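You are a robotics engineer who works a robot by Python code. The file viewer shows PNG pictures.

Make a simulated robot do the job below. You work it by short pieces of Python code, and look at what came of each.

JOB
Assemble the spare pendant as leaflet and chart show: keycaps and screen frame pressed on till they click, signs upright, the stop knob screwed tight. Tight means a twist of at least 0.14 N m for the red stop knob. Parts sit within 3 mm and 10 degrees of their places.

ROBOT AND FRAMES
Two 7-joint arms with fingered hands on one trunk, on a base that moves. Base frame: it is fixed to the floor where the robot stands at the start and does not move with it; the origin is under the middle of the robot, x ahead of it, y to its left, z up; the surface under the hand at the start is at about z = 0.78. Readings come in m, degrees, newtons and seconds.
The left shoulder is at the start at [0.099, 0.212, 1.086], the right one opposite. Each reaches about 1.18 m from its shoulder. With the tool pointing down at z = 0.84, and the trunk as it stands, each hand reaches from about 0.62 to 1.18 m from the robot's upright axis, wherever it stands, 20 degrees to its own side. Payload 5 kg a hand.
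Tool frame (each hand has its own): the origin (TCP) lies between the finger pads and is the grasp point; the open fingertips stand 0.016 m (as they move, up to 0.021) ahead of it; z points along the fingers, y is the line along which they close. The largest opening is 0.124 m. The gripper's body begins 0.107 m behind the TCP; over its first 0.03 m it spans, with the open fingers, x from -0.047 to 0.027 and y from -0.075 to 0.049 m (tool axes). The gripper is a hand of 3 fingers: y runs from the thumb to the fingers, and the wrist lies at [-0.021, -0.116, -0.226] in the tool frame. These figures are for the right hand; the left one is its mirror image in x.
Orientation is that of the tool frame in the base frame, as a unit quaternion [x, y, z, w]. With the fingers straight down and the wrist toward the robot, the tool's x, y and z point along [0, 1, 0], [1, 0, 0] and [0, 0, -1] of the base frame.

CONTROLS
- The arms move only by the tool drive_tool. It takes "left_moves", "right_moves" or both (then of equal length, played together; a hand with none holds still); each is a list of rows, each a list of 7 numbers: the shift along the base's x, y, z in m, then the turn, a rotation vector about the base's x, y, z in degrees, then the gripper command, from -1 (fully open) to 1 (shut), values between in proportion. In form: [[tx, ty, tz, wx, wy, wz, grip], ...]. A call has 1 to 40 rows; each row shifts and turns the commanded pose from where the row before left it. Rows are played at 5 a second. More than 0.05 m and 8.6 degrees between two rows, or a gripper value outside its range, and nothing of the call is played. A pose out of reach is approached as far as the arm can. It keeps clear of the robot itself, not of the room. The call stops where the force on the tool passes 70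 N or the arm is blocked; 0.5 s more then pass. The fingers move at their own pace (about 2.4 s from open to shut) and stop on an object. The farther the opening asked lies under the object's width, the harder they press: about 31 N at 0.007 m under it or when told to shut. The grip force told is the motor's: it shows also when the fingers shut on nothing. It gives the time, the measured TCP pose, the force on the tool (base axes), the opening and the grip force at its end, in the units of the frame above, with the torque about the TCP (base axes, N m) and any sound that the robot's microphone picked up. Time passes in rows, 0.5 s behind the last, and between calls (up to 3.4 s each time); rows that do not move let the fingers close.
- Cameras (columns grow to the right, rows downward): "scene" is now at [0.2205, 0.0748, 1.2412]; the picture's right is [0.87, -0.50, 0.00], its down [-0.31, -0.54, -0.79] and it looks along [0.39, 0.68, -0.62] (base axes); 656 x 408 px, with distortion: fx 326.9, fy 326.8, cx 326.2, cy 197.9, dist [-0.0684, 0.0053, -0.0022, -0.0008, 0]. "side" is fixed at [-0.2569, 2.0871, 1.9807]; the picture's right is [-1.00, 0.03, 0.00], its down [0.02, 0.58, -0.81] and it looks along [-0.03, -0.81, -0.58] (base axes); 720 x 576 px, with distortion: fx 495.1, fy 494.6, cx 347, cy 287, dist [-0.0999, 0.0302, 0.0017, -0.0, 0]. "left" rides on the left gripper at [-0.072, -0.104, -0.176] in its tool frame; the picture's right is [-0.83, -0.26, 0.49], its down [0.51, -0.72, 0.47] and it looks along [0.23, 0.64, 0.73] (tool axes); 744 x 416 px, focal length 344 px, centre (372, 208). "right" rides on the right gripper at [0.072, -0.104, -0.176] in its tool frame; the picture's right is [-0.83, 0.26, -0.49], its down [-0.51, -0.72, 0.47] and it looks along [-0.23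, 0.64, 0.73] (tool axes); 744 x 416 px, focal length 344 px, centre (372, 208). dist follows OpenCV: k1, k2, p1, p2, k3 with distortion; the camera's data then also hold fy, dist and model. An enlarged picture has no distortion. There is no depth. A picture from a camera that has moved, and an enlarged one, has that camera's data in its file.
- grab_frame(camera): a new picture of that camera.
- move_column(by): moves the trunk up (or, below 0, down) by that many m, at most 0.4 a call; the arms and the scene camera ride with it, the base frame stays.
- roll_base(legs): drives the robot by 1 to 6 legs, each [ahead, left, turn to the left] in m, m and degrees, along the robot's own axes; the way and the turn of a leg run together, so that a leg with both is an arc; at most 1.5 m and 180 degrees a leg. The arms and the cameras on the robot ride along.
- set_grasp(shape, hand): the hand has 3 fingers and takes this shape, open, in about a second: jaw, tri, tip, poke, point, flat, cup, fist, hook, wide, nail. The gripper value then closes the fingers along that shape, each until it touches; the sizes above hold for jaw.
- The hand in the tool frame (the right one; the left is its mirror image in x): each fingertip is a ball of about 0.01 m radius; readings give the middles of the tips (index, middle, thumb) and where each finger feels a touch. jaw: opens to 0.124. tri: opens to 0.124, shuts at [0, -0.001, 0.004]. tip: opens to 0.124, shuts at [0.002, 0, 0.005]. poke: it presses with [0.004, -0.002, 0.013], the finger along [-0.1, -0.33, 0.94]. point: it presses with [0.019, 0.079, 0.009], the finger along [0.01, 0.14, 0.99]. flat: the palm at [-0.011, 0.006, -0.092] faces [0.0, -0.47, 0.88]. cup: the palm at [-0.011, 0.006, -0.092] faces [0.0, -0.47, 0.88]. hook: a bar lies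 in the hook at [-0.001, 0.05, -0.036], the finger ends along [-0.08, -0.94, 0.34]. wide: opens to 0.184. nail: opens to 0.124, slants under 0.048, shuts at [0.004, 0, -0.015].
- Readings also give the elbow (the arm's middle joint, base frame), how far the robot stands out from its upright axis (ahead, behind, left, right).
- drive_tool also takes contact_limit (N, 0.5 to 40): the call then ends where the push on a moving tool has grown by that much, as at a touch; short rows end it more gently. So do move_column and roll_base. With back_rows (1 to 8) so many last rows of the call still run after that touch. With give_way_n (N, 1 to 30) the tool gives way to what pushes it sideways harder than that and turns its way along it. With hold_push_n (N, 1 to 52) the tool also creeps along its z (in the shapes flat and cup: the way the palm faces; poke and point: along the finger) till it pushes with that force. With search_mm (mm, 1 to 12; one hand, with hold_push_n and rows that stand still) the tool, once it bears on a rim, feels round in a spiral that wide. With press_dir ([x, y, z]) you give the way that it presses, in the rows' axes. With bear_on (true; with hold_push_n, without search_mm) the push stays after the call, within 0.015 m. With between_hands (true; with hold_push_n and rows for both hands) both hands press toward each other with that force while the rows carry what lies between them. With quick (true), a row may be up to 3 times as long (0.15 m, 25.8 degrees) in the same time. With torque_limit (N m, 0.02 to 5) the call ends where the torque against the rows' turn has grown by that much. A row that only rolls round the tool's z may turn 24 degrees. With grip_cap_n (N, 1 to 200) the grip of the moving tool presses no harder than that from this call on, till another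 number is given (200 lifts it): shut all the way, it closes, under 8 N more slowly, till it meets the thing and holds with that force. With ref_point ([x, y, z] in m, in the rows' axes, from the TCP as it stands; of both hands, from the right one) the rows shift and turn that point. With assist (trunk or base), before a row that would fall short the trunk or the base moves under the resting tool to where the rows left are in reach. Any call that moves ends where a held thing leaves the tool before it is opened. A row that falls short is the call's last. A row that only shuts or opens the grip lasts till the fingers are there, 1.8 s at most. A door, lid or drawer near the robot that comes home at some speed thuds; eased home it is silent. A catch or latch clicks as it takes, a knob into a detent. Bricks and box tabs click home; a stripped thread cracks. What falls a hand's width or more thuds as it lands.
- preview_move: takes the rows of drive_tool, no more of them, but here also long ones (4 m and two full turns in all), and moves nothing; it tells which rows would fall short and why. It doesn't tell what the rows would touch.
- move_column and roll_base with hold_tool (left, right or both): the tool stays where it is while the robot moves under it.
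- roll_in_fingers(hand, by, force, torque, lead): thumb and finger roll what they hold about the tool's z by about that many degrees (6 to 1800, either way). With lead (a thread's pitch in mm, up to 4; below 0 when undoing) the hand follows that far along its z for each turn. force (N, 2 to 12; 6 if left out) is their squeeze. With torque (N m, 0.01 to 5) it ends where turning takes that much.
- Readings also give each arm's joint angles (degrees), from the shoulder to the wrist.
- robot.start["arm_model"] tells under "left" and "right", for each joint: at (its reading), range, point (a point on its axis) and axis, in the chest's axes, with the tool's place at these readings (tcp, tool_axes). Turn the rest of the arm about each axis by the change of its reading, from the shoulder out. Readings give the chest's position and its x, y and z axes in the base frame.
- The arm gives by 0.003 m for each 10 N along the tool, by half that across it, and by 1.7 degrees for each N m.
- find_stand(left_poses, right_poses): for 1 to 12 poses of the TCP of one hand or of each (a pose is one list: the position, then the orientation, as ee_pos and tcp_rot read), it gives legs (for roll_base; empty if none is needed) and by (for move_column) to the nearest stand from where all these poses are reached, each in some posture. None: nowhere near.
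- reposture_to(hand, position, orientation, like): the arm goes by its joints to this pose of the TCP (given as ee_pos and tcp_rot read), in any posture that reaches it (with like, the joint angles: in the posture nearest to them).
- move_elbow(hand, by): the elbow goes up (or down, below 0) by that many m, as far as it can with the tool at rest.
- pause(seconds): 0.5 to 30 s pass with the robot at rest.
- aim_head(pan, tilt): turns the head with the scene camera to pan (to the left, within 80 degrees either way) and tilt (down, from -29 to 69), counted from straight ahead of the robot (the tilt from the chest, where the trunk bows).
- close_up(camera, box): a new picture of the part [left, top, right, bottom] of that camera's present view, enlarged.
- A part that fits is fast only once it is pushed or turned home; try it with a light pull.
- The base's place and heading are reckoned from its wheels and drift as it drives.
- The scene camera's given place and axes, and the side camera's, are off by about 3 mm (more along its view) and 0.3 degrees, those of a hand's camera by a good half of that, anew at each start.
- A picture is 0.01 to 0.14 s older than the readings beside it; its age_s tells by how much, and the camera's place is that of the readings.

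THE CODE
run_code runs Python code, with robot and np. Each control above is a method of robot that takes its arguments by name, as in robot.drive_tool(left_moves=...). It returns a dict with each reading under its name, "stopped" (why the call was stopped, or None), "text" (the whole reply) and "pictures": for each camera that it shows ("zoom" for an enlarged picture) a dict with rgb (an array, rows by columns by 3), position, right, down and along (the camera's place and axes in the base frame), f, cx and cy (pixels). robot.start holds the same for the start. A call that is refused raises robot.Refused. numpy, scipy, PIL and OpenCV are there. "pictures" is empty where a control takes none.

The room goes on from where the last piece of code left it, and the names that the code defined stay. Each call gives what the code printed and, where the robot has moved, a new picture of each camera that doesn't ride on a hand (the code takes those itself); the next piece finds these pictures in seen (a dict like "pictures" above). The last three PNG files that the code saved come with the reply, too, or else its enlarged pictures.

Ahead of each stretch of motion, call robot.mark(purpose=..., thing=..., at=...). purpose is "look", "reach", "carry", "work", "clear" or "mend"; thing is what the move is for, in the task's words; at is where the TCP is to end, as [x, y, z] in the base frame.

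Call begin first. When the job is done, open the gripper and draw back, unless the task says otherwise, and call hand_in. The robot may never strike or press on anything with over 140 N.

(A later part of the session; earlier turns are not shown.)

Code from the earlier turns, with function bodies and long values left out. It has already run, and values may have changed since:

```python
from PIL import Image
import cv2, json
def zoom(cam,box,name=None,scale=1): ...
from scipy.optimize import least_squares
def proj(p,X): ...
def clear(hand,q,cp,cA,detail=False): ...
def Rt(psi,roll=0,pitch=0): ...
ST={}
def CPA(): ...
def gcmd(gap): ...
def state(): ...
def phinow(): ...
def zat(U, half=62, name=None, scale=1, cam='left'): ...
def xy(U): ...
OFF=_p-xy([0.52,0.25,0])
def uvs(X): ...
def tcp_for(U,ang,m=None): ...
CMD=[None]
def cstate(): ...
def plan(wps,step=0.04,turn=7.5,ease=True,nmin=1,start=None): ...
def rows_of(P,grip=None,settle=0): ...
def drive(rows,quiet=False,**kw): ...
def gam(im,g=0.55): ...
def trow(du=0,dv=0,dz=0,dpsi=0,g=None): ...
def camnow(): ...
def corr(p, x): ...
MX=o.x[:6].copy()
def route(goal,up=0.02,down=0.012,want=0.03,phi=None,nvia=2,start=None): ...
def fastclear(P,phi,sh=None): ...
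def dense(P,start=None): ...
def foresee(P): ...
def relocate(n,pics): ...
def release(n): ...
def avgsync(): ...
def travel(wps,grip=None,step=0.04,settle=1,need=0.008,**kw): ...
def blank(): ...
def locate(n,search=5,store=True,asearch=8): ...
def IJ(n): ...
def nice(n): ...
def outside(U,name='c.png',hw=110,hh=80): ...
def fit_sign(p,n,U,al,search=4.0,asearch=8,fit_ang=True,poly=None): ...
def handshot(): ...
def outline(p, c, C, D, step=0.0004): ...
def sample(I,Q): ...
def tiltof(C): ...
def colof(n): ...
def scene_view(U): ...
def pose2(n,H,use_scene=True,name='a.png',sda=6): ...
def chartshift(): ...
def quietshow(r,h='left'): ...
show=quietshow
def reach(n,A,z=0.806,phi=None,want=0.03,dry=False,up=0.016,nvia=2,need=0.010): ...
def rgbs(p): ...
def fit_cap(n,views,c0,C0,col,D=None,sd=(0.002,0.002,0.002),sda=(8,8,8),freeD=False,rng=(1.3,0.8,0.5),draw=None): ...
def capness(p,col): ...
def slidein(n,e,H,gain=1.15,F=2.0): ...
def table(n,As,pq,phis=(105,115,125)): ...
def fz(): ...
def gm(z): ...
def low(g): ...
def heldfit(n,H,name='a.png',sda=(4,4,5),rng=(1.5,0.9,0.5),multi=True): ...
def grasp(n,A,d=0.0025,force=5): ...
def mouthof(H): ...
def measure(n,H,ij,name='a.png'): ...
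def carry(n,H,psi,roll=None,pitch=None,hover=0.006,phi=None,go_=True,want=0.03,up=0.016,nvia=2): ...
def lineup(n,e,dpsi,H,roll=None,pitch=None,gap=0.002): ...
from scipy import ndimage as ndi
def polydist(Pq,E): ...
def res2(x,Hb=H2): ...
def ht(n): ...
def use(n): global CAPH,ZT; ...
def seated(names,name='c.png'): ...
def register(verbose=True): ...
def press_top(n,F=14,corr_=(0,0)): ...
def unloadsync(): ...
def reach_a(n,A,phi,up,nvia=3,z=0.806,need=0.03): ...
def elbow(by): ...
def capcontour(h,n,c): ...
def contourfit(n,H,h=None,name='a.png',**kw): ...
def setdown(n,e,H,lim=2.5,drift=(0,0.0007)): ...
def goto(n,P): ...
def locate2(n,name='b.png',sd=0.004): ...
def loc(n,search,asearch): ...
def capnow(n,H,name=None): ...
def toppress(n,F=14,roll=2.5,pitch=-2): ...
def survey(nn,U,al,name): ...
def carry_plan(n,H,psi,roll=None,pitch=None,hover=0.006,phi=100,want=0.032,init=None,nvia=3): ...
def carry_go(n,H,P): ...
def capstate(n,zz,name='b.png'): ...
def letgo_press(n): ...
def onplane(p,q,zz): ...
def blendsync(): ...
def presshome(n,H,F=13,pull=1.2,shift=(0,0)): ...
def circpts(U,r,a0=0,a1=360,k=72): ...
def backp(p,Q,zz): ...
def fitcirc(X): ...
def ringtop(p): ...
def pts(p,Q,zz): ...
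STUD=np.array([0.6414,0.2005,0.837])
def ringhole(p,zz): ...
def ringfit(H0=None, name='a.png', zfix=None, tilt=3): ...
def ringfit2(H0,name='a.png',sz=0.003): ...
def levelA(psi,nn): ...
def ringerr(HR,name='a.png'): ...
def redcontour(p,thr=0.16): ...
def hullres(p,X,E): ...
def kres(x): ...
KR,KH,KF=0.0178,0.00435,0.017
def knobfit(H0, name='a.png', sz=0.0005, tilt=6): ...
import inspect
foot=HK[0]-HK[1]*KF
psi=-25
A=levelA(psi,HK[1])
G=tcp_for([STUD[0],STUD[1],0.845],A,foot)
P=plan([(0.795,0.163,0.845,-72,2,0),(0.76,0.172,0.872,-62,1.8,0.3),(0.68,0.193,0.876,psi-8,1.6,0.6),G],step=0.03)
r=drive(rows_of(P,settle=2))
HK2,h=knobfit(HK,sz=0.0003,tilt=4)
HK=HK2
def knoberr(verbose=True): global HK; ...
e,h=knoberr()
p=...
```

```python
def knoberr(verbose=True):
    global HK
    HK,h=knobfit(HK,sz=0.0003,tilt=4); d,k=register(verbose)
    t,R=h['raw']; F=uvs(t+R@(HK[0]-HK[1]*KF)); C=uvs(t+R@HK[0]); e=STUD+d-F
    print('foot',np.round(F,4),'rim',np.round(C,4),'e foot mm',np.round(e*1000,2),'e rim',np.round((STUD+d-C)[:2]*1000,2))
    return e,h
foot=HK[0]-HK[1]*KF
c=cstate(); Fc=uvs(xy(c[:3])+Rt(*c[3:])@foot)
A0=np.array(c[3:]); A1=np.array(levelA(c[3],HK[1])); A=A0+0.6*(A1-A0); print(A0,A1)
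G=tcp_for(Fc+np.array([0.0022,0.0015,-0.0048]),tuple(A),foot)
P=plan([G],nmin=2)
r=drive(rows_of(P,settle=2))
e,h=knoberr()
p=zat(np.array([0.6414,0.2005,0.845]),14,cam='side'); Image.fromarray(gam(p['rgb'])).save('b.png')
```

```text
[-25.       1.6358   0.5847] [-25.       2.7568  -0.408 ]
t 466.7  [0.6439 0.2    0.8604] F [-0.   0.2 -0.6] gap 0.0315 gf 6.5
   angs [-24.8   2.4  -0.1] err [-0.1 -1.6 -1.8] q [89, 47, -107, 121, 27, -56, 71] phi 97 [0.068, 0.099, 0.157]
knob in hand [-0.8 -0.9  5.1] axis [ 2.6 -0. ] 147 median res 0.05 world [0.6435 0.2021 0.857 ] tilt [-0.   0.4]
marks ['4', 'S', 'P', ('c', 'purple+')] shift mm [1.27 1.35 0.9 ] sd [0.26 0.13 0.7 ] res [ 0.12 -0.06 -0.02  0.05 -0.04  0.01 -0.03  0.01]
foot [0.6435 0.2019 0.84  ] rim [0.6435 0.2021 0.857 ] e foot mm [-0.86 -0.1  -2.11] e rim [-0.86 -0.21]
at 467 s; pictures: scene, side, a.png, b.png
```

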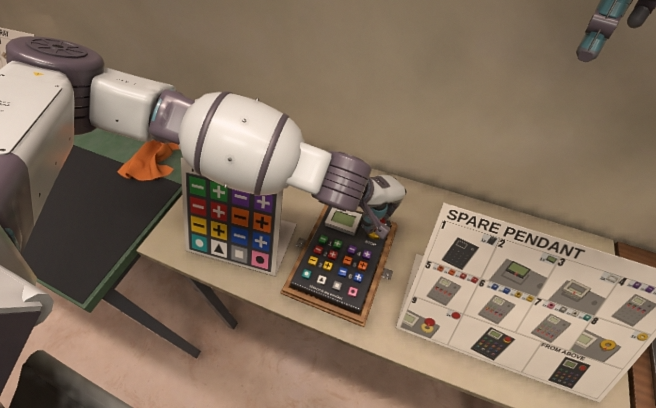

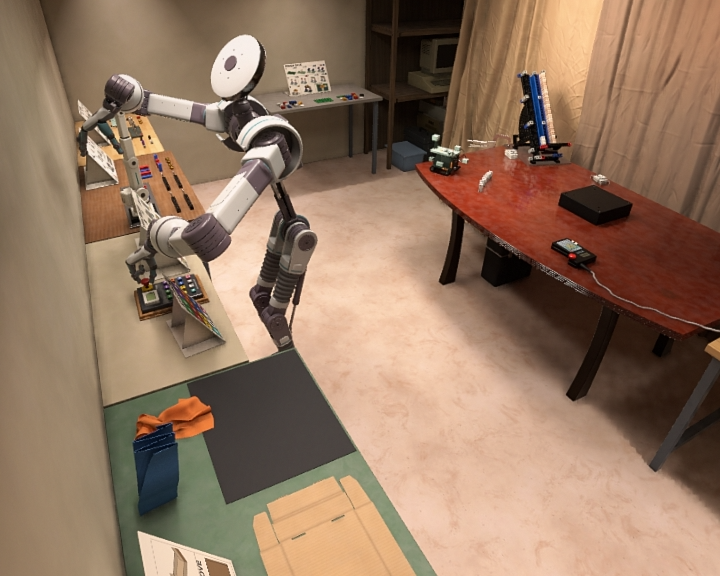

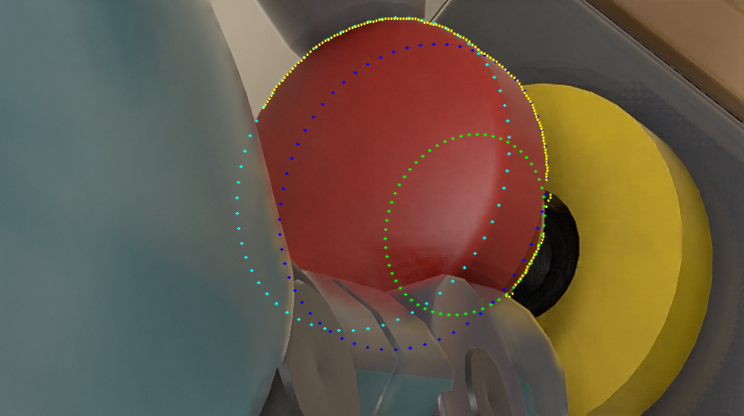

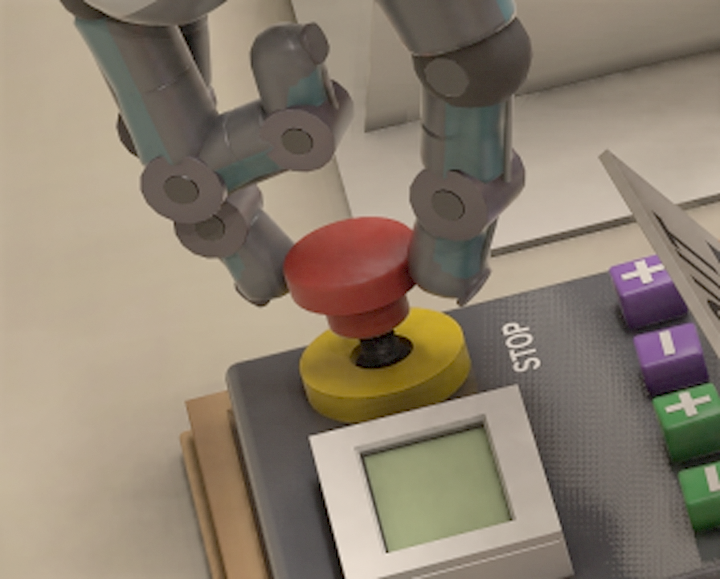

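```python
rows=[trow(-0.0007,-0.0002,-0.001)]+[trow(0,0,-0.001) for _ in range(8)]
r=drive(rows,contact_limit=2.0)
print(r.get('left_touch'),r['left_wrist_torque'])
e,h=knoberr()
p=zat(np.array([0.6414,0.2005,0.845]),14,cam='side'); Image.fromarray(gam(p['rgb'])).save('b.png')
```

```text
t 469.1 stopped in row 9 (left hand): the force on the tool changed  [0.6428 0.1996 0.8531] F [ 0.  -0.7 -1.6] gap 0.0314 gf 7.2
   angs [-24.8   2.3  -0.1] err None q [88, 46, -107, 120, 26, -55, 71] phi 97 [0.062, 0.097, 0.158]
[[-0.0006, 0.0172, 0.0059], None, [0.0013, -0.0182, 0.0039]] [0.03, -0.04, -0.01]
knob in hand [-0.8 -1.2  4.9] axis [ 3.  -0.1] 159 median res 0.06 world [0.6417 0.2011 0.848 ] tilt [0.2 0.8]
marks ['4', 'S', 'P', ('c', 'purple+')] shift mm [ 0.29  0.28 -0.22] sd [0.23 0.13 0.61] res [ 0.18 -0.04 -0.06  0.05 -0.1  -0.02  0.02  0.03]
foot [0.6416 0.2008 0.831 ] rim [0.6417 0.2011 0.848 ] e foot mm [ 0.07 -0.06  5.76] e rim [ 0.01 -0.28]
at 469 s; pictures: scene, side, a.png, b.png
```

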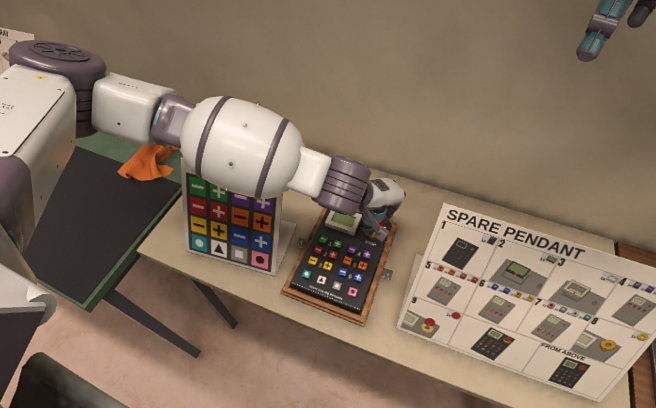

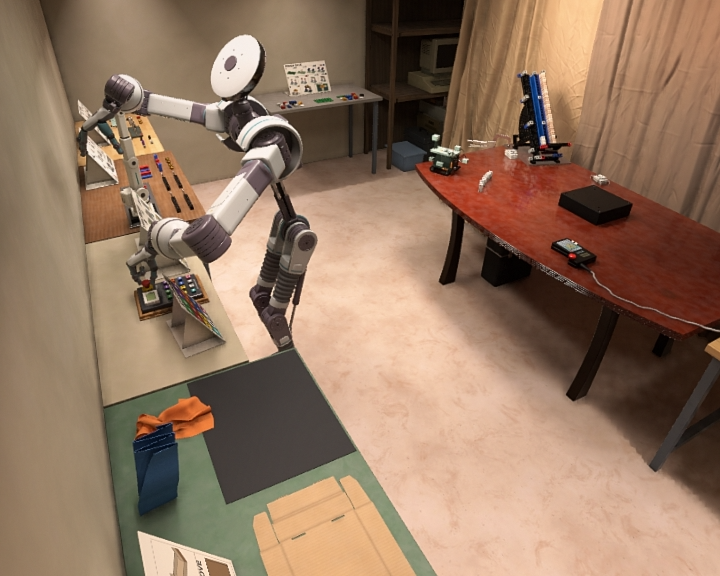

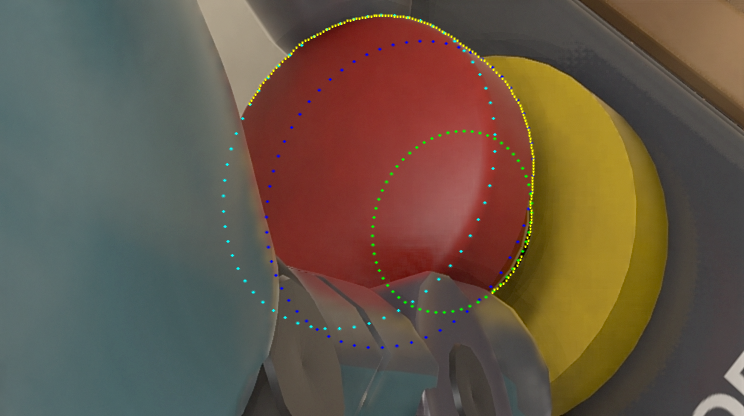

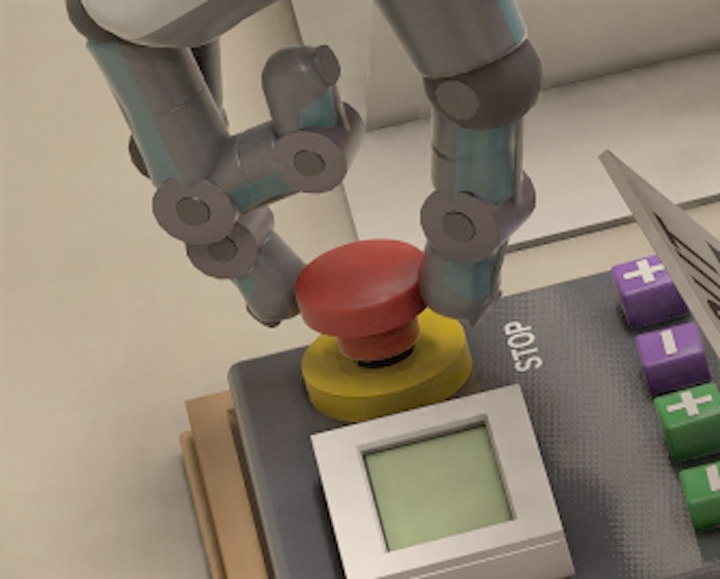

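```python
robot.mark(purpose='work',thing='red stop knob',at=[float(x) for x in xy([0.6422,0.2003,0.848])])
r=drive([trow() for _ in range(6)],hold_push_n=2.5,press_dir=[0,0,-1])
print(r['text'])
e,h=knoberr()
p=zat(np.array([0.6414,0.2005,0.845]),14,cam='side'); Image.fromarray(gam(p['rgb'])).save('b.png'); SB0=p
```

```text
t 470.4  [0.643  0.1999 0.8534] F [ 0.2 -0.   2.3] gap 0.0317 gf 7.1
   angs [-24.8   2.3  -0.1] err None q [88, 46, -107, 120, 26, -55, 71] phi 97 [0.062, 0.097, 0.158]
time_s: 470.4
left_ee_pos: [0.5097, 0.442, 0.8534]
left_tcp_rot: [0.714, 0.7, 0.015, -0.013]
left_contact_force: [-0.1, 0.2, 2.5]
left_mean force: [0.23, 0.08, 2.34]
left_wrist_torque: [0.01, -0.01, 0.0]
left_finger_gap: 0.0317
left_finger_force: 7.1
left_shape: tip
left_fingertips: [[-0.0018, 0.0251, 0.0048], [0.0125, -0.0031, -0.0709], [-0.0003, -0.0261, 0.0031]]
left_touch: [[0.0004, 0.0177, 0.006], -, [0.0008, -0.0181, 0.0043]]
left_joint angles: [88.2, 46.9, -107.4, 120.6, 26.1, -55.9, 71.4]
left_elbow: [0.1334, 0.7816, 1.2351]
right_ee_pos: [0.622, 0.2617, 1.3384]
right_tcp_rot: [0.709, 0.705, 0.002, -0.001]
right_contact_force: [0.1, 0.4, -0.9]
right_mean force: [0.1, 0.02, 0.0]
right_wrist_torque: [0.01, 0.02, -0.04]
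right_finger_gap: 0.1237
right_finger_force: 0.0
right_shape: jaw
right_fingertips: [[0.0092, 0.0712, 0.0038], [-0.0162, 0.0721, 0.0051], [0.0003, -0.0722, 0.0025]]
right_joint angles: [113.3, 43.1, -69.9, 121.3, 70.2, -114.5, 92.1]
right_elbow: [0.5907, -0.1648, 1.4096]
left joints allow a turn about the tool's z of: [40.0, -110.0]
trunk travel left (down, up): [-0.528, 0.035]
robot x, y, heading: [0.0182, 0.1425, 23.9]
stands out: [0.687, 0.26, 0.623, 0.601]
chest position: [0.0301, 0.1468, 1.3504]
chest axes: [[0.8835, 0.3939, -0.2537], [-0.4072, 0.9134, 0.0], [0.2317, 0.1033, 0.9673]]
head pan, tilt: [22.1, 52.9]
knob in hand [-0.5 -0.8  4.7] axis [ 2.2 -0.1] 155 median res 0.05 world [0.642  0.1997 0.8467] tilt [-0.2  0.1]
marks ['4', 'S', 'P', ('c', 'purple+')] shift mm [ 0.27 -1.1  -1.  ] sd [0.25 0.14 0.66] res [ 0.21 -0.01 -0.08  0.05 -0.12 -0.04  0.01  0.  ]
foot [0.6421 0.1997 0.8297] rim [0.642  0.1997 0.8467] e foot mm [-0.43 -0.27  6.27] e rim [-0.36 -0.3 ]
at 470 s; pictures: scene, side, a.png, b.png
```

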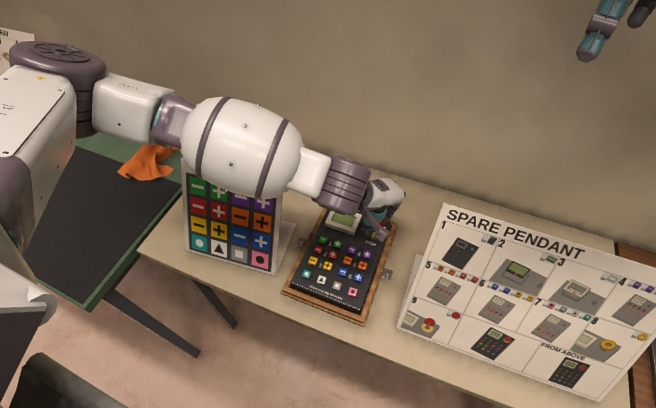

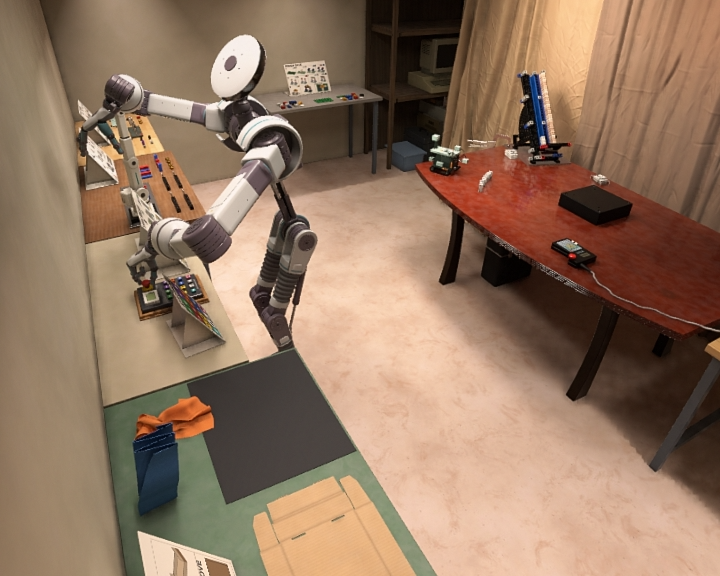

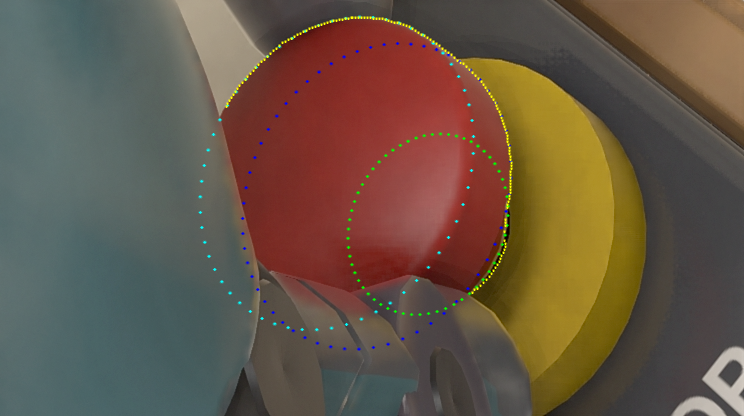

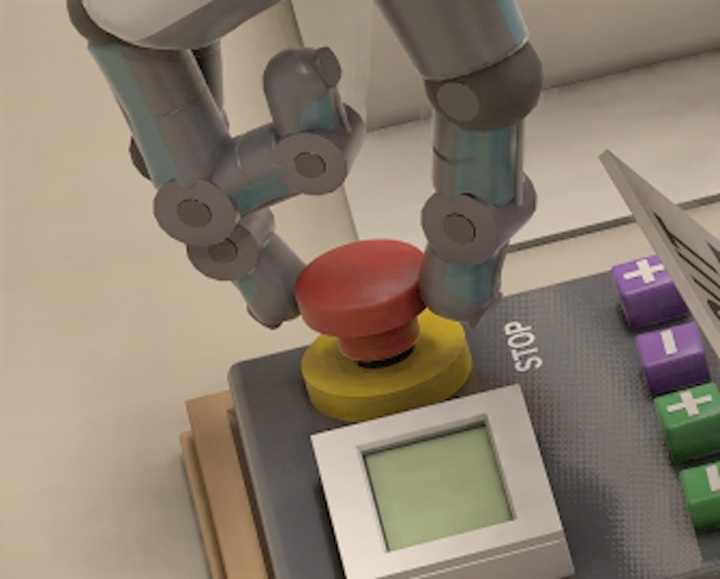

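```python
r=robot.roll_in_fingers(hand='left',by=360,force=7,torque=0.12,lead=1.5)
show(r); CMD[0]=None
print('\n'.join(l for l in r['text'].split('\n') if not l.startswith('right')))
e,h=knoberr()
p=zat(np.array([0.6414,0.2005,0.845]),14,cam='side'); Image.fromarray(gam(p['rgb'])).save('b.png'); SB1=p
```

```text
t 492.9  [0.644  0.2006 0.8508] F [-0.5  0.3 -0.9] gap 0.0403 gf 0.1
time_s: 492.9
left_ee_pos: [0.5103, 0.4431, 0.8508]
left_tcp_rot: [0.714, 0.7, 0.014, -0.014]
left_contact_force: [-0.6, 0.1, -0.9]
left_wrist_torque: [-0.01, 0.0, 0.01]
left_finger_gap: 0.0403
left_finger_force: 0.1
left_shape: tip
left_fingertips: [[-0.0019, 0.029, 0.0054], [0.0131, -0.004, -0.0624], [0.0011, -0.031, 0.0038]]
left_joint angles: [88.0, 46.9, -107.5, 120.5, 26.0, -55.8, 71.4]
left_elbow: [0.1356, 0.7813, 1.2318]
trunk travel left (down, up): [-0.528, 0.035]
robot x, y, heading: [0.0182, 0.1425, 23.9]
stands out: [0.687, 0.26, 0.623, 0.601]
chest position: [0.0303, 0.1468, 1.3504]
chest axes: [[0.8835, 0.3938, -0.2538], [-0.4072, 0.9134, 0.0], [0.2318, 0.1033, 0.9673]]
head pan, tilt: [22.1, 52.9]
fingers rolled: 359.0
strokes: 11
knob in hand [-0.1 -0.1  4.6] axis [2.2 0.1] 159 median res 0.04 world [0.644  0.2018 0.8448] tilt [-0. -0.]
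marks ['4', 'S', 'P', ('c', 'purple+')] shift mm [ 2.47  0.75 -0.86] sd [0.25 0.13 0.67] res [ 0.05  0.04 -0.04 -0.04  0.   -0.07 -0.01  0.1 ]
foot [0.644  0.2018 0.8278] rim [0.644  0.2018 0.8448] e foot mm [-0.18 -0.58  8.32] e rim [-0.17 -0.57]
at 493 s; pictures: scene, side, a.png, b.png
```

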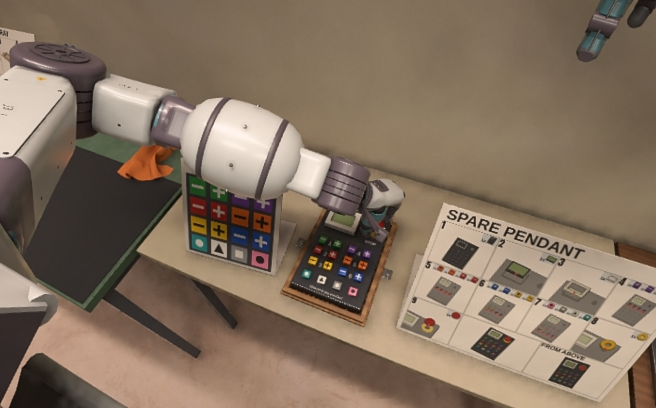

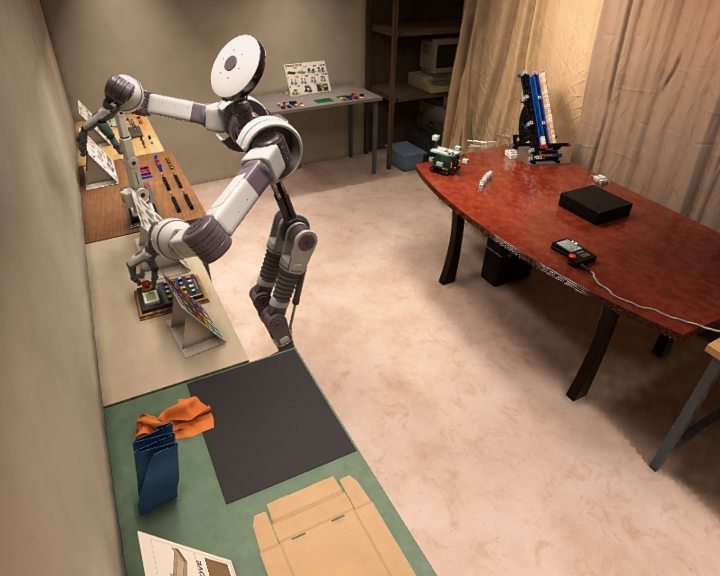

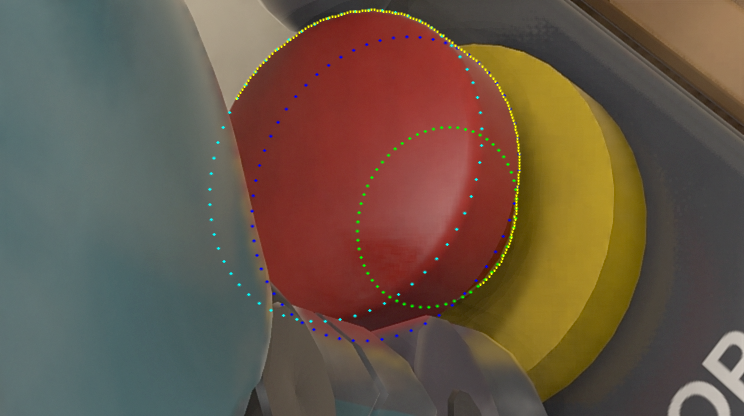

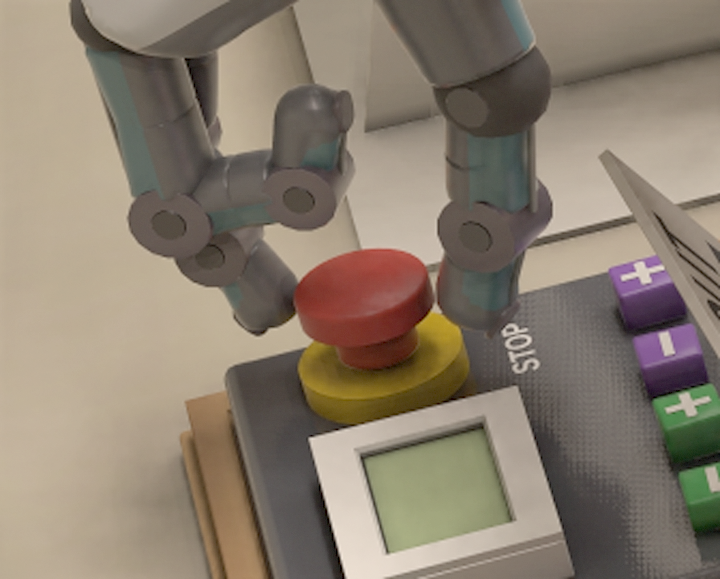

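```python
r=drive([trow(g=gcmd(0.030))],grip_cap_n=20)
print(r.get('left_touch'))
r=robot.roll_in_fingers(hand='left',by=900,force=9,torque=0.2,lead=1.5)
show(r); CMD[0]=None
print('\n'.join(l for l in r['text'].split('\n') if not l.startswith('right')))
e,h=knoberr()
p=zat(np.array([0.6414,0.2005,0.845]),14,cam='side'); Image.fromarray(gam(p['rgb'])).save('b.png'); SB2=p
```

```text
t 494.2  [0.6444 0.2003 0.8509] F [ 0.7 -0.2  0.2] gap 0.0289 gf 7.0
   angs [-24.8   2.3  -0.1] err [ 0.4 -0.3  0.1] q [88, 46, -107, 120, 25, -55, 71] phi 97 [0.06, 0.096, 0.158]
[[-0.0007, 0.0176, 0.005], None, [-0.001, -0.0166, 0.0039]]
t 558.0  [0.6321 0.1992 0.8545] F [-1.3 -0.4  0.4] gap 0.0594 gf 0.1
time_s: 558.0
left_ee_pos: [0.5, 0.437, 0.8545]
left_tcp_rot: [0.824, 0.566, 0.003, -0.012]
left_contact_force: [0.3, -0.5, -0.6]
left_mean force: [-1.02, -0.83, 0.42]
left_wrist_torque: [-0.01, 0.0, -0.03]
left_finger_gap: 0.0594
left_finger_force: 0.1
left_shape: tip
left_fingertips: [[0.0005, 0.0388, 0.0053], [0.0127, -0.0036, -0.0565], [0.0008, -0.0399, 0.0037]]
left_joint angles: [67.4, 50.6, -80.8, 118.8, 41.7, -51.7, 29.8]
left_elbow: [0.0656, 0.7737, 1.1454]
trunk travel left (down, up): [-0.528, 0.036]
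robot x, y, heading: [0.0182, 0.1425, 23.9]
stands out: [0.687, 0.26, 0.64, 0.601]
chest position: [0.0307, 0.1469, 1.3499]
chest axes: [[0.8831, 0.3936, -0.2554], [-0.4071, 0.9134, 0.0], [0.2333, 0.104, 0.9668]]
head pan, tilt: [22.1, 52.9]
fingers rolled: 663.0
strokes: 17
knob in hand [8.4 2.5 4.7] axis [-0.5  2.8] 128 median res 0.06 world [0.6395 0.2038 0.8498] tilt [ 1.4 -3.9]
marks ['4', '5', 'S', 'P', ('c', 'purple-'), ('c', 'purple+'), ('c', 'orange+'), ('c', 'blue+')] shift mm [1.89 1.71 0.31] sd [0.11 0.06 0.34] res [ 0.02 -0.03  0.03 -0.1  -0.01 -0.02  0.01 -0.04 -0.03  0.06  0.    0.08 -0.01  0.06 -0.02  0.09]
foot [0.6391 0.205  0.8328] rim [0.6395 0.2038 0.8498] e foot mm [ 4.22 -2.75  4.5 ] e rim [ 3.81 -1.61]
at 558 s; pictures: scene, side, a.png, b.png
```

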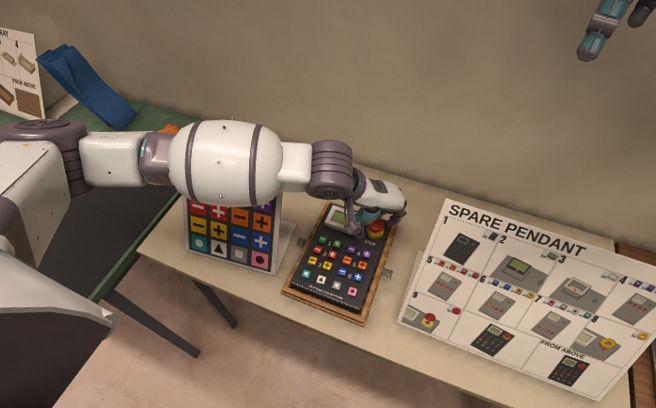

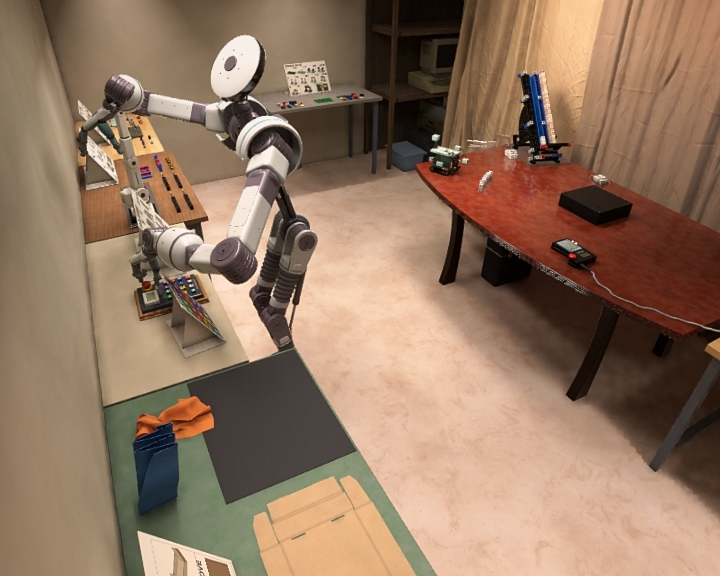

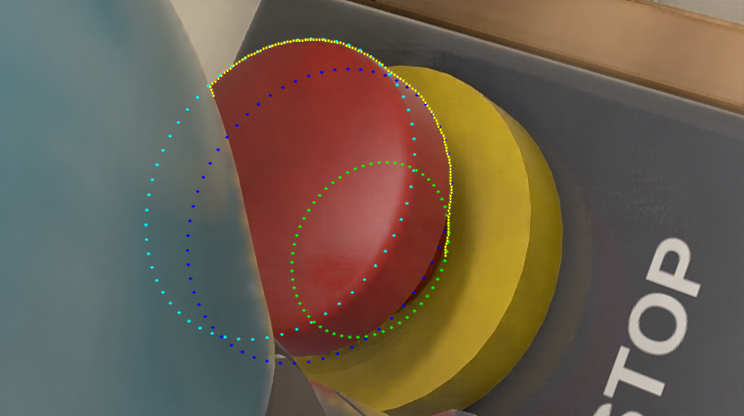

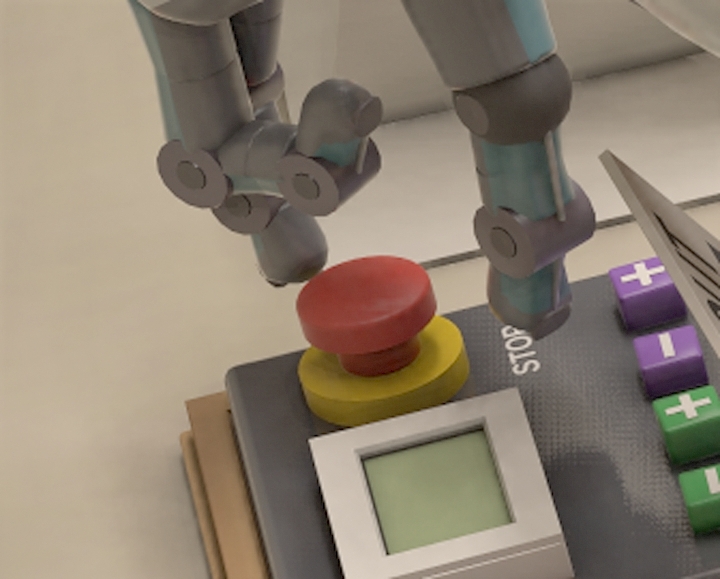

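```python
print({k:v for k,v in r.items() if k not in('pictures','text') and not k.startswith('right')})
print(np.round(state(),4),phinow())
try: print(chartshift())
except Exception as ex: print(ex)
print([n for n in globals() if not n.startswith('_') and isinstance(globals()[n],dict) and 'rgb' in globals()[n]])
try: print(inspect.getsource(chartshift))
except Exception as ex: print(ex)
z=zoom('scene',[380,170,656,408]); Image.fromarray(gam(z['rgb'])).save('a.png')
z=zoom('scene',[150,130,430,330]); Image.fromarray(gam(z['rgb'])).save('b.png')
z=zoom('side',[70,200,270,380]); Image.fromarray(gam(z['rgb'])).save('c.png')
```

```text
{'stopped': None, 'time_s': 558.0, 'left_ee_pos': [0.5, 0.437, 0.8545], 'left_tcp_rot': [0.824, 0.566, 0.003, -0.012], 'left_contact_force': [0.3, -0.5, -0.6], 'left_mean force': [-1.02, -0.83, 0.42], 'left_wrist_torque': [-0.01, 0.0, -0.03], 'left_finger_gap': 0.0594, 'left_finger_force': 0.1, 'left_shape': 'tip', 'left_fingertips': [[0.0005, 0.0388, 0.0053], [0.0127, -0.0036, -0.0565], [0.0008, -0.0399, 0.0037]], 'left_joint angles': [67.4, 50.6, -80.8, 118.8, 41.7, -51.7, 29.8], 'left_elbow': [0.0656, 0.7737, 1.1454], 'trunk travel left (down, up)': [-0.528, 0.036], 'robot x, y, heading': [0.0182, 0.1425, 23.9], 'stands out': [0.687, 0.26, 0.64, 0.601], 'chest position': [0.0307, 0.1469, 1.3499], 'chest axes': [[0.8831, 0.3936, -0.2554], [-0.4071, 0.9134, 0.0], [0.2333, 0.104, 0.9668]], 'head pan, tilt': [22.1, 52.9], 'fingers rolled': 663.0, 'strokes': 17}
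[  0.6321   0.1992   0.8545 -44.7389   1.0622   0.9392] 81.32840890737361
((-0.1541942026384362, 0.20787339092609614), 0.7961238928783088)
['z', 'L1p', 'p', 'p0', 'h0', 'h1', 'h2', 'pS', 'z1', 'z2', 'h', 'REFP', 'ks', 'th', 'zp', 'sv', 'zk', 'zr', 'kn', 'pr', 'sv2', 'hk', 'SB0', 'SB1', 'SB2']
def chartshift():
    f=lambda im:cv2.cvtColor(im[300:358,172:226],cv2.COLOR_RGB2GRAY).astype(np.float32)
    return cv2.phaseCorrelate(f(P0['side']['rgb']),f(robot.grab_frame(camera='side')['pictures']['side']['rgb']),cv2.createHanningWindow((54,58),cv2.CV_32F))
at 558 s; pictures: a.png, b.png, c.png
```

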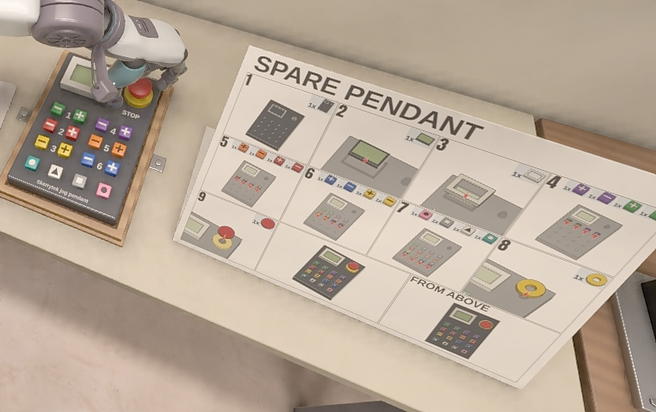

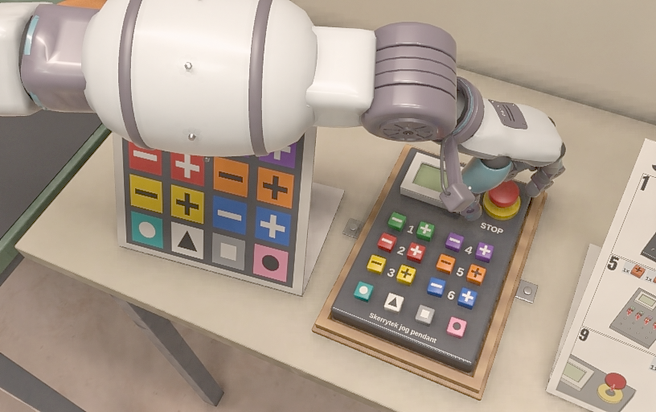

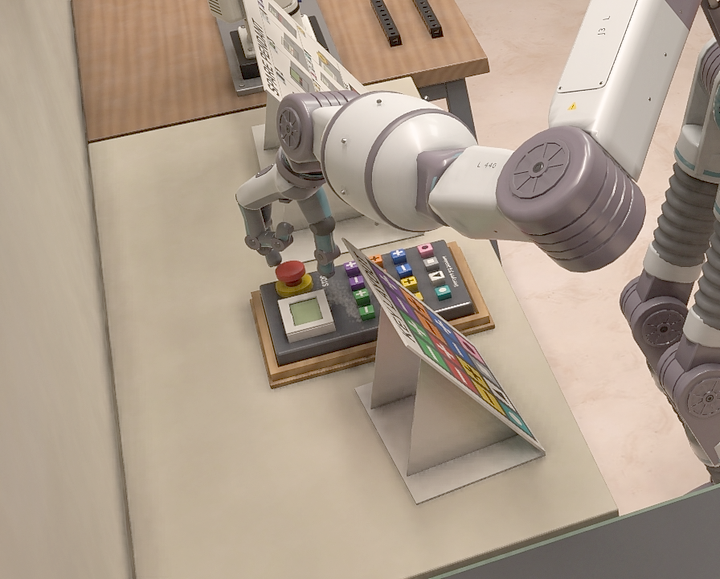

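```python
print('clear',[ (k,v) for k,v in clear('left',ST['left_joint angles'],*CPA(),True).items()])
print('fastclear',fastclear(np.array([state()]),phinow()))
d,k=register(True)
print('cam tcp',np.round(uvs(camnow()[0]),4))
# knob height with axis upright on the stud
def knobh(d,name='a.png'):
    p=corr(zat(STUD+d+[0,0,0.004],55),MX)
    im=p['rgb'].astype(float); return p
p=knobh(d)
im=gam(p['rgb']).copy()
th_=np.linspace(0,2*np.pi,90)
def circ(c,R,z): return np.array([proj(p,xy([c[0]+R*np.cos(a),c[1]+R*np.sin(a),z])) for a in th_])
c=(STUD+d)[:2]
for R_,z_,col in[(KR,0.826+d[2]+KF+KH,(0,255,255)),(KR,0.826+d[2]+KF-KH,(0,0,255)),(0.0109,0.826+d[2],(0,255,0))]:
    for q in circ(c,R_,z_): cv2.circle(im,(int(q[0]*16),int(q[1]*16)),14,col,-1,cv2.LINE_AA,4)
Image.fromarray(im).save('a.png')
s2=zat(np.array([0.6425,0.2015,0.838]),9,cam='side'); Image.fromarray(gam(s2['rgb'])).save('b.png')
s3=zat(np.array([0.6425,0.2015,0.838]),20,cam='scene'); Image.fromarray(gam(s3['rgb'])).save('c.png')
sc=robot.grab_frame(camera='scene')['pictures']['scene']
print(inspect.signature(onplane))
```

```text
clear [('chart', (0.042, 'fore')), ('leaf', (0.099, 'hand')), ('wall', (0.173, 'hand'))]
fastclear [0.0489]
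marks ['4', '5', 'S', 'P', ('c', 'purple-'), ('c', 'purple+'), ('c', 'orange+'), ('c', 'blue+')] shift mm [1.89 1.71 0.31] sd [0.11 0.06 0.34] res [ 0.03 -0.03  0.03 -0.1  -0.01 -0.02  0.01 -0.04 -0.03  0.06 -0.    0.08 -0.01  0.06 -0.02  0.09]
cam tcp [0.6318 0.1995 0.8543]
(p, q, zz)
at 558 s; pictures: a.png, b.png, c.png
```

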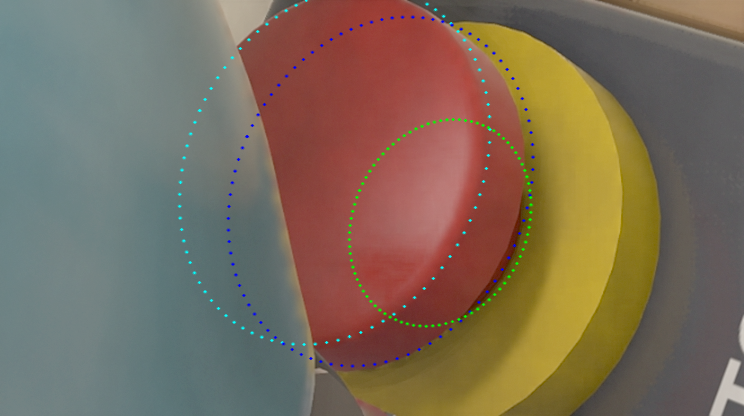

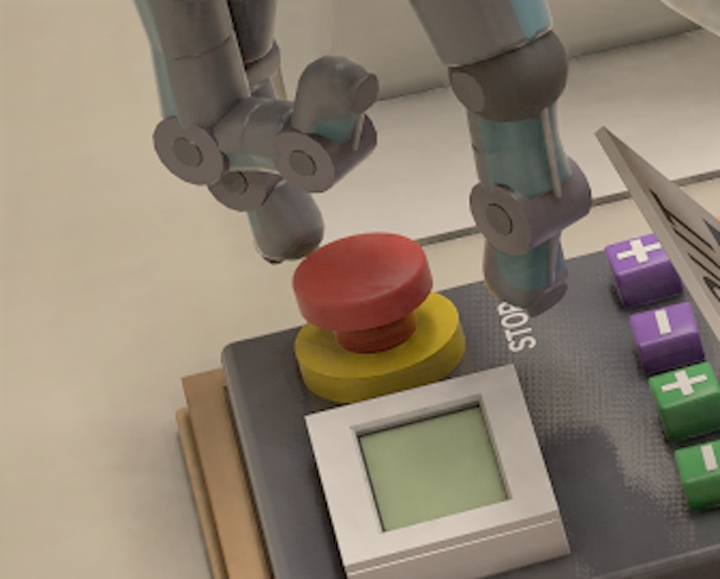

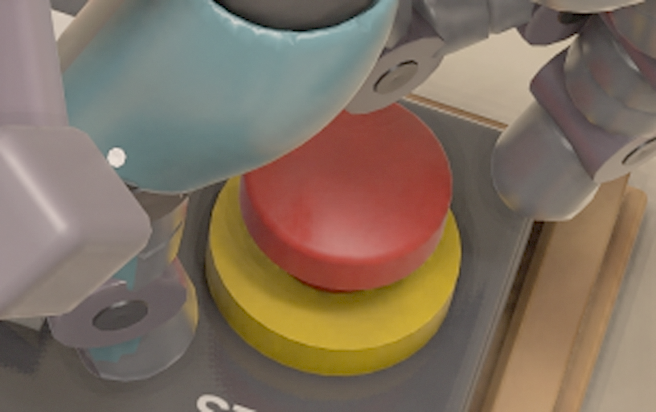

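```python
def yelcontour(p):
    im=cv2.GaussianBlur(p['rgb'].astype(np.float32),(0,0),0.8); I=(im[...,1]-im[...,2])/(im[...,1]+im[...,2]+10); J=(im[...,0]-im[...,1])/(im[...,0]+im[...,1]+10)
    M=ndi.binary_opening((I>0.27)&(J<0.16),iterations=3); lab,k=ndi.label(M); M=lab==1+np.argmax(ndi.sum(M,lab,range(1,k+1)))
    cs_,_=cv2.findContours(M.astype(np.uint8),cv2.RETR_EXTERNAL,cv2.CHAIN_APPROX_NONE); Q=max(cs_,key=len)[::3,0].astype(float)+0.5
    red=ndi.binary_dilation(ndi.binary_opening(J>0.18,iterations=3),iterations=8); Hh,W=M.shape
    Q=Q[(Q[:,0]>3)&(Q[:,0]<W-3)&(Q[:,1]>3)&(Q[:,1]<Hh-3)]
    return Q[~red[Q[:,1].astype(int),Q[:,0].astype(int)]]
def hullof(p,circs):
    pts=np.vstack([proj(p,xy(circpts(U,R_,k=120))) for U,R_ in circs]); return cv2.convexHull(pts.astype(np.float32))
def sd(H,Q): return np.array([cv2.pointPolygonTest(H,(float(a),float(b)),True) for a,b in Q])
def knobviews(d,cams=('left','scene','side')):
    c=STUD+d; V=[]
    for cam in cams:
        U=np.array([c[0],c[1],0.835])
        p=corr(zat(U,62),MX) if cam=='left' else zat(U,20 if cam=='scene' else 9,cam=cam)
        V.append((p,redcontour(p),yelcontour(p)))
    def ring(p,x,Rr): return hullof(p,[([x[0],x[1],0.826],Rr),([x[0],x[1],0.8175],Rr)])
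    def knob(p,x,k):
        cc=np.array([x[0]+k[0],x[1]+k[1],0.826+k[2]])
        return hullof(p,[(cc+[0,0,KF+KH],KR),(cc+[0,0,KF-KH],KR)]),hullof(p,[(cc,0.0109),(cc+[0,0,KF-KH],0.0109)])
    X=[]
    for p,Qr,Qy in V:
        x=np.r_[c[:2],0.022]
        for sc_ in(4,1):
            x=least_squares(lambda x:sd(ring(p,x,x[2]),Qy)/sc_,x,x_scale=1e-3,diff_step=2e-4,loss='cauchy').x
        X.append(x); print('ring',np.round(x*1000,2))
    def f(k,sc_):
        out=[]
        for (p,Qr,Qy),x in zip(V,X):
            a,b=knob(p,x,k-0.1); out.append(np.maximum(sd(a,Qr),sd(b,Qr))/sc_)
        return np.concatenate(out)
    k=np.zeros(3)+0.1
    for sc_ in(4,1): k=least_squares(f,k,args=(sc_,),x_scale=1e-3,diff_step=1e-3,loss='cauchy').x
    k=k-0.1; print('knob foot vs ring top centre, mm',np.round(k*1000,2))
    for (p,Qr,Qy),x,nm in zip(V,X,'abc'):
        im=gam(p['rgb']).copy()
        for H,col in zip((ring(p,x,x[2]),)+knob(p,x,k),[(255,0,255),(0,255,255),(0,255,0)]): cv2.polylines(im,[np.round((H-0.5)*16).astype(np.int32)],True,col,1,cv2.LINE_AA,4)
        Image.fromarray(im).save(nm+'.png')
    return k,X
kk,XX=knobviews(d)
```

```text
ring [643.98 202.7   22.15]
ring [642.1  197.7   20.79]
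ring [564.05 254.18  11.06]
knob foot vs ring top centre, mm [-1.46  0.31  2.18]
at 558 s; pictures: a.png, b.png, c.png
```

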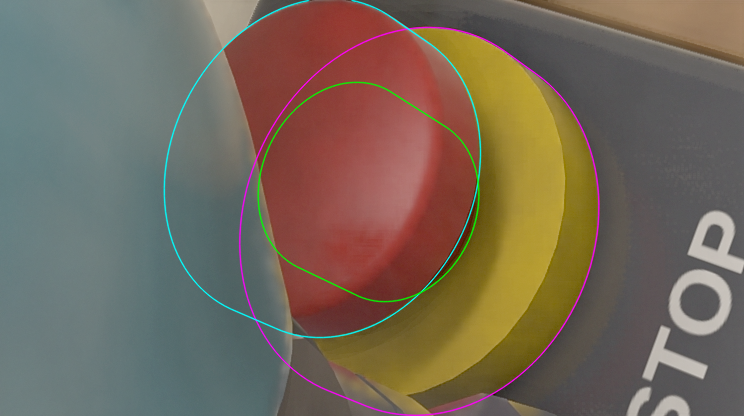

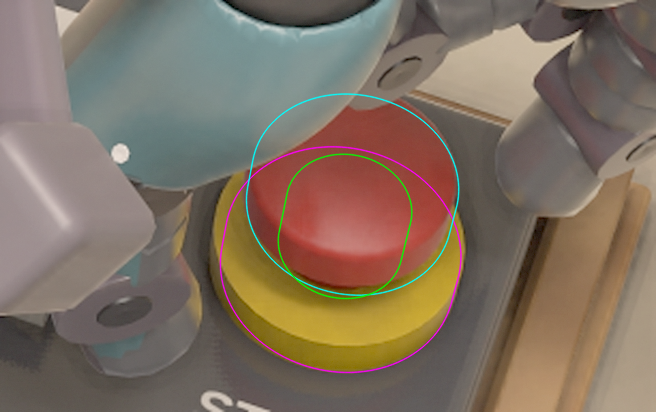

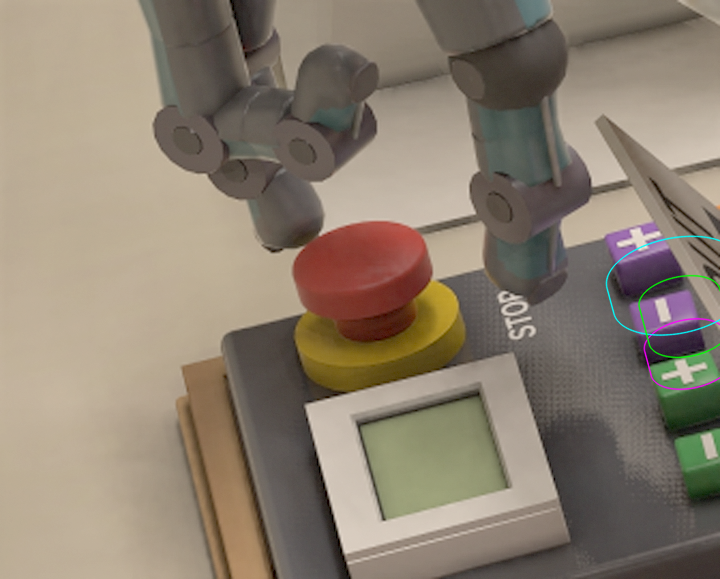

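```python
def yelcontour(p,c=None):
    im=cv2.GaussianBlur(p['rgb'].astype(np.float32),(0,0),0.8); I=(im[...,1]-im[...,2])/(im[...,1]+im[...,2]+10); J=(im[...,0]-im[...,1])/(im[...,0]+im[...,1]+10)
    Hh,W=I.shape; roi=np.zeros((Hh,W),np.uint8); H=hullof(p,[([0.643,0.202,0.826],0.029),([0.643,0.202,0.8175],0.029)]); cv2.fillPoly(roi,[H.astype(np.int32)],1)
    M=ndi.binary_opening((I>0.33)&(J<0.2)&(im[...,1]>40)&(roi>0),iterations=3)
    cs_,_=cv2.findContours(M.astype(np.uint8),cv2.RETR_EXTERNAL,cv2.CHAIN_APPROX_NONE); Q=np.vstack([c_[::3,0] for c_ in cs_ if len(c_)>60]).astype(float)+0.5
    red=ndi.binary_dilation(ndi.binary_opening(J>0.24,iterations=3),iterations=8)
    Q=Q[(Q[:,0]>3)&(Q[:,0]<W-3)&(Q[:,1]>3)&(Q[:,1]<Hh-3)]
    return Q[~red[Q[:,1].astype(int),Q[:,0].astype(int)]]
def knobviews(d,cams=('left','scene','side'),pics=None):
    c=STUD+d; V=[]
    for i,cam in enumerate(cams):
        U=np.array([c[0],c[1],0.835])
        p=pics[i] if pics else corr(zat(U,66),MX) if cam=='left' else zat(U,20 if cam=='scene' else 9,cam=cam)
        V.append((p,redcontour(p,0.22),yelcontour(p)))
    def ring(p,x,Rr=0.0221): return hullof(p,[([x[0],x[1],0.826],Rr),([x[0],x[1],0.8175],Rr)])
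    def knob(p,x,k):
        cc=np.array([x[0]+k[0],x[1]+k[1],0.826+k[2]])
        return hullof(p,[(cc+[0,0,KF+KH],KR),(cc+[0,0,KF-KH],KR)]),hullof(p,[(cc,0.0109),(cc+[0,0,KF-KH],0.0109)])
    X=[]
    for p,Qr,Qy in V:
        best=None
        for du in(-0.004,0,0.004):
          for dv in(-0.004,0,0.004):
            x=c[:2]+[du,dv]
            for sc_ in(4,1):
                o=least_squares(lambda x:sd(ring(p,x),Qy)/sc_,x,x_scale=1e-3,diff_step=2e-4,loss='cauchy'); x=o.x
            if best is None or o.cost<best[0]: best=(o.cost,x)
        X.append(best[1]); print('ring',np.round(best[1]*1000,2),len(Qy),round(best[0]))
    def f(k,sc_):
        out=[]
        for (p,Qr,Qy),x in zip(V,X):
            a,b=knob(p,x,k-0.1); out.append(np.maximum(sd(a,Qr),sd(b,Qr))/sc_)
        if len(V)==1: out.append((k[:2]-0.1)/0.00005)
        return np.concatenate(out)
    k=np.zeros(3)+0.1
    for sc_ in(4,1): k=least_squares(f,k,args=(sc_,),x_scale=1e-3,diff_step=1e-3,loss='cauchy').x
    k=k-0.1; print('knob foot vs ring top centre, mm',np.round(k*1000,2))
    for (p,Qr,Qy),x,nm in zip(V,X,'abc'):
        im=gam(p['rgb']).copy()
        for H,col in zip((ring(p,x),)+knob(p,x,k),[(255,0,255),(0,255,255),(0,255,0)]): cv2.polylines(im,[np.round((H-0.5)*16).astype(np.int32)],True,col,1,cv2.LINE_AA,4)
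        for q in Qy: im[int(q[1]),int(q[0])]=(255,255,255)
        Image.fromarray(im).save(nm+'.png')
    return k,X
for s_ in(SB0,SB1,SB2): knobviews(d,('side',),[s_])
kk,XX=knobviews(d)
```

```text
ring [640.46 191.1 ] 138 263
knob foot vs ring top centre, mm [ 0.09  0.   -3.4 ]
ring [641.24 191.56] 143 238
knob foot vs ring top centre, mm [ 0.19  0.   -6.03]
ring [641.36 193.07] 121 192
knob foot vs ring top centre, mm [-0.04  0.   -7.87]
ring [644.01 202.7 ] 267 514
ring [643.27 198.71] 156 86
ring [641.35 193.07] 130 210
knob foot vs ring top centre, mm [-0.22  0.18  0.47]
at 558 s; pictures: a.png, b.png, c.png
```

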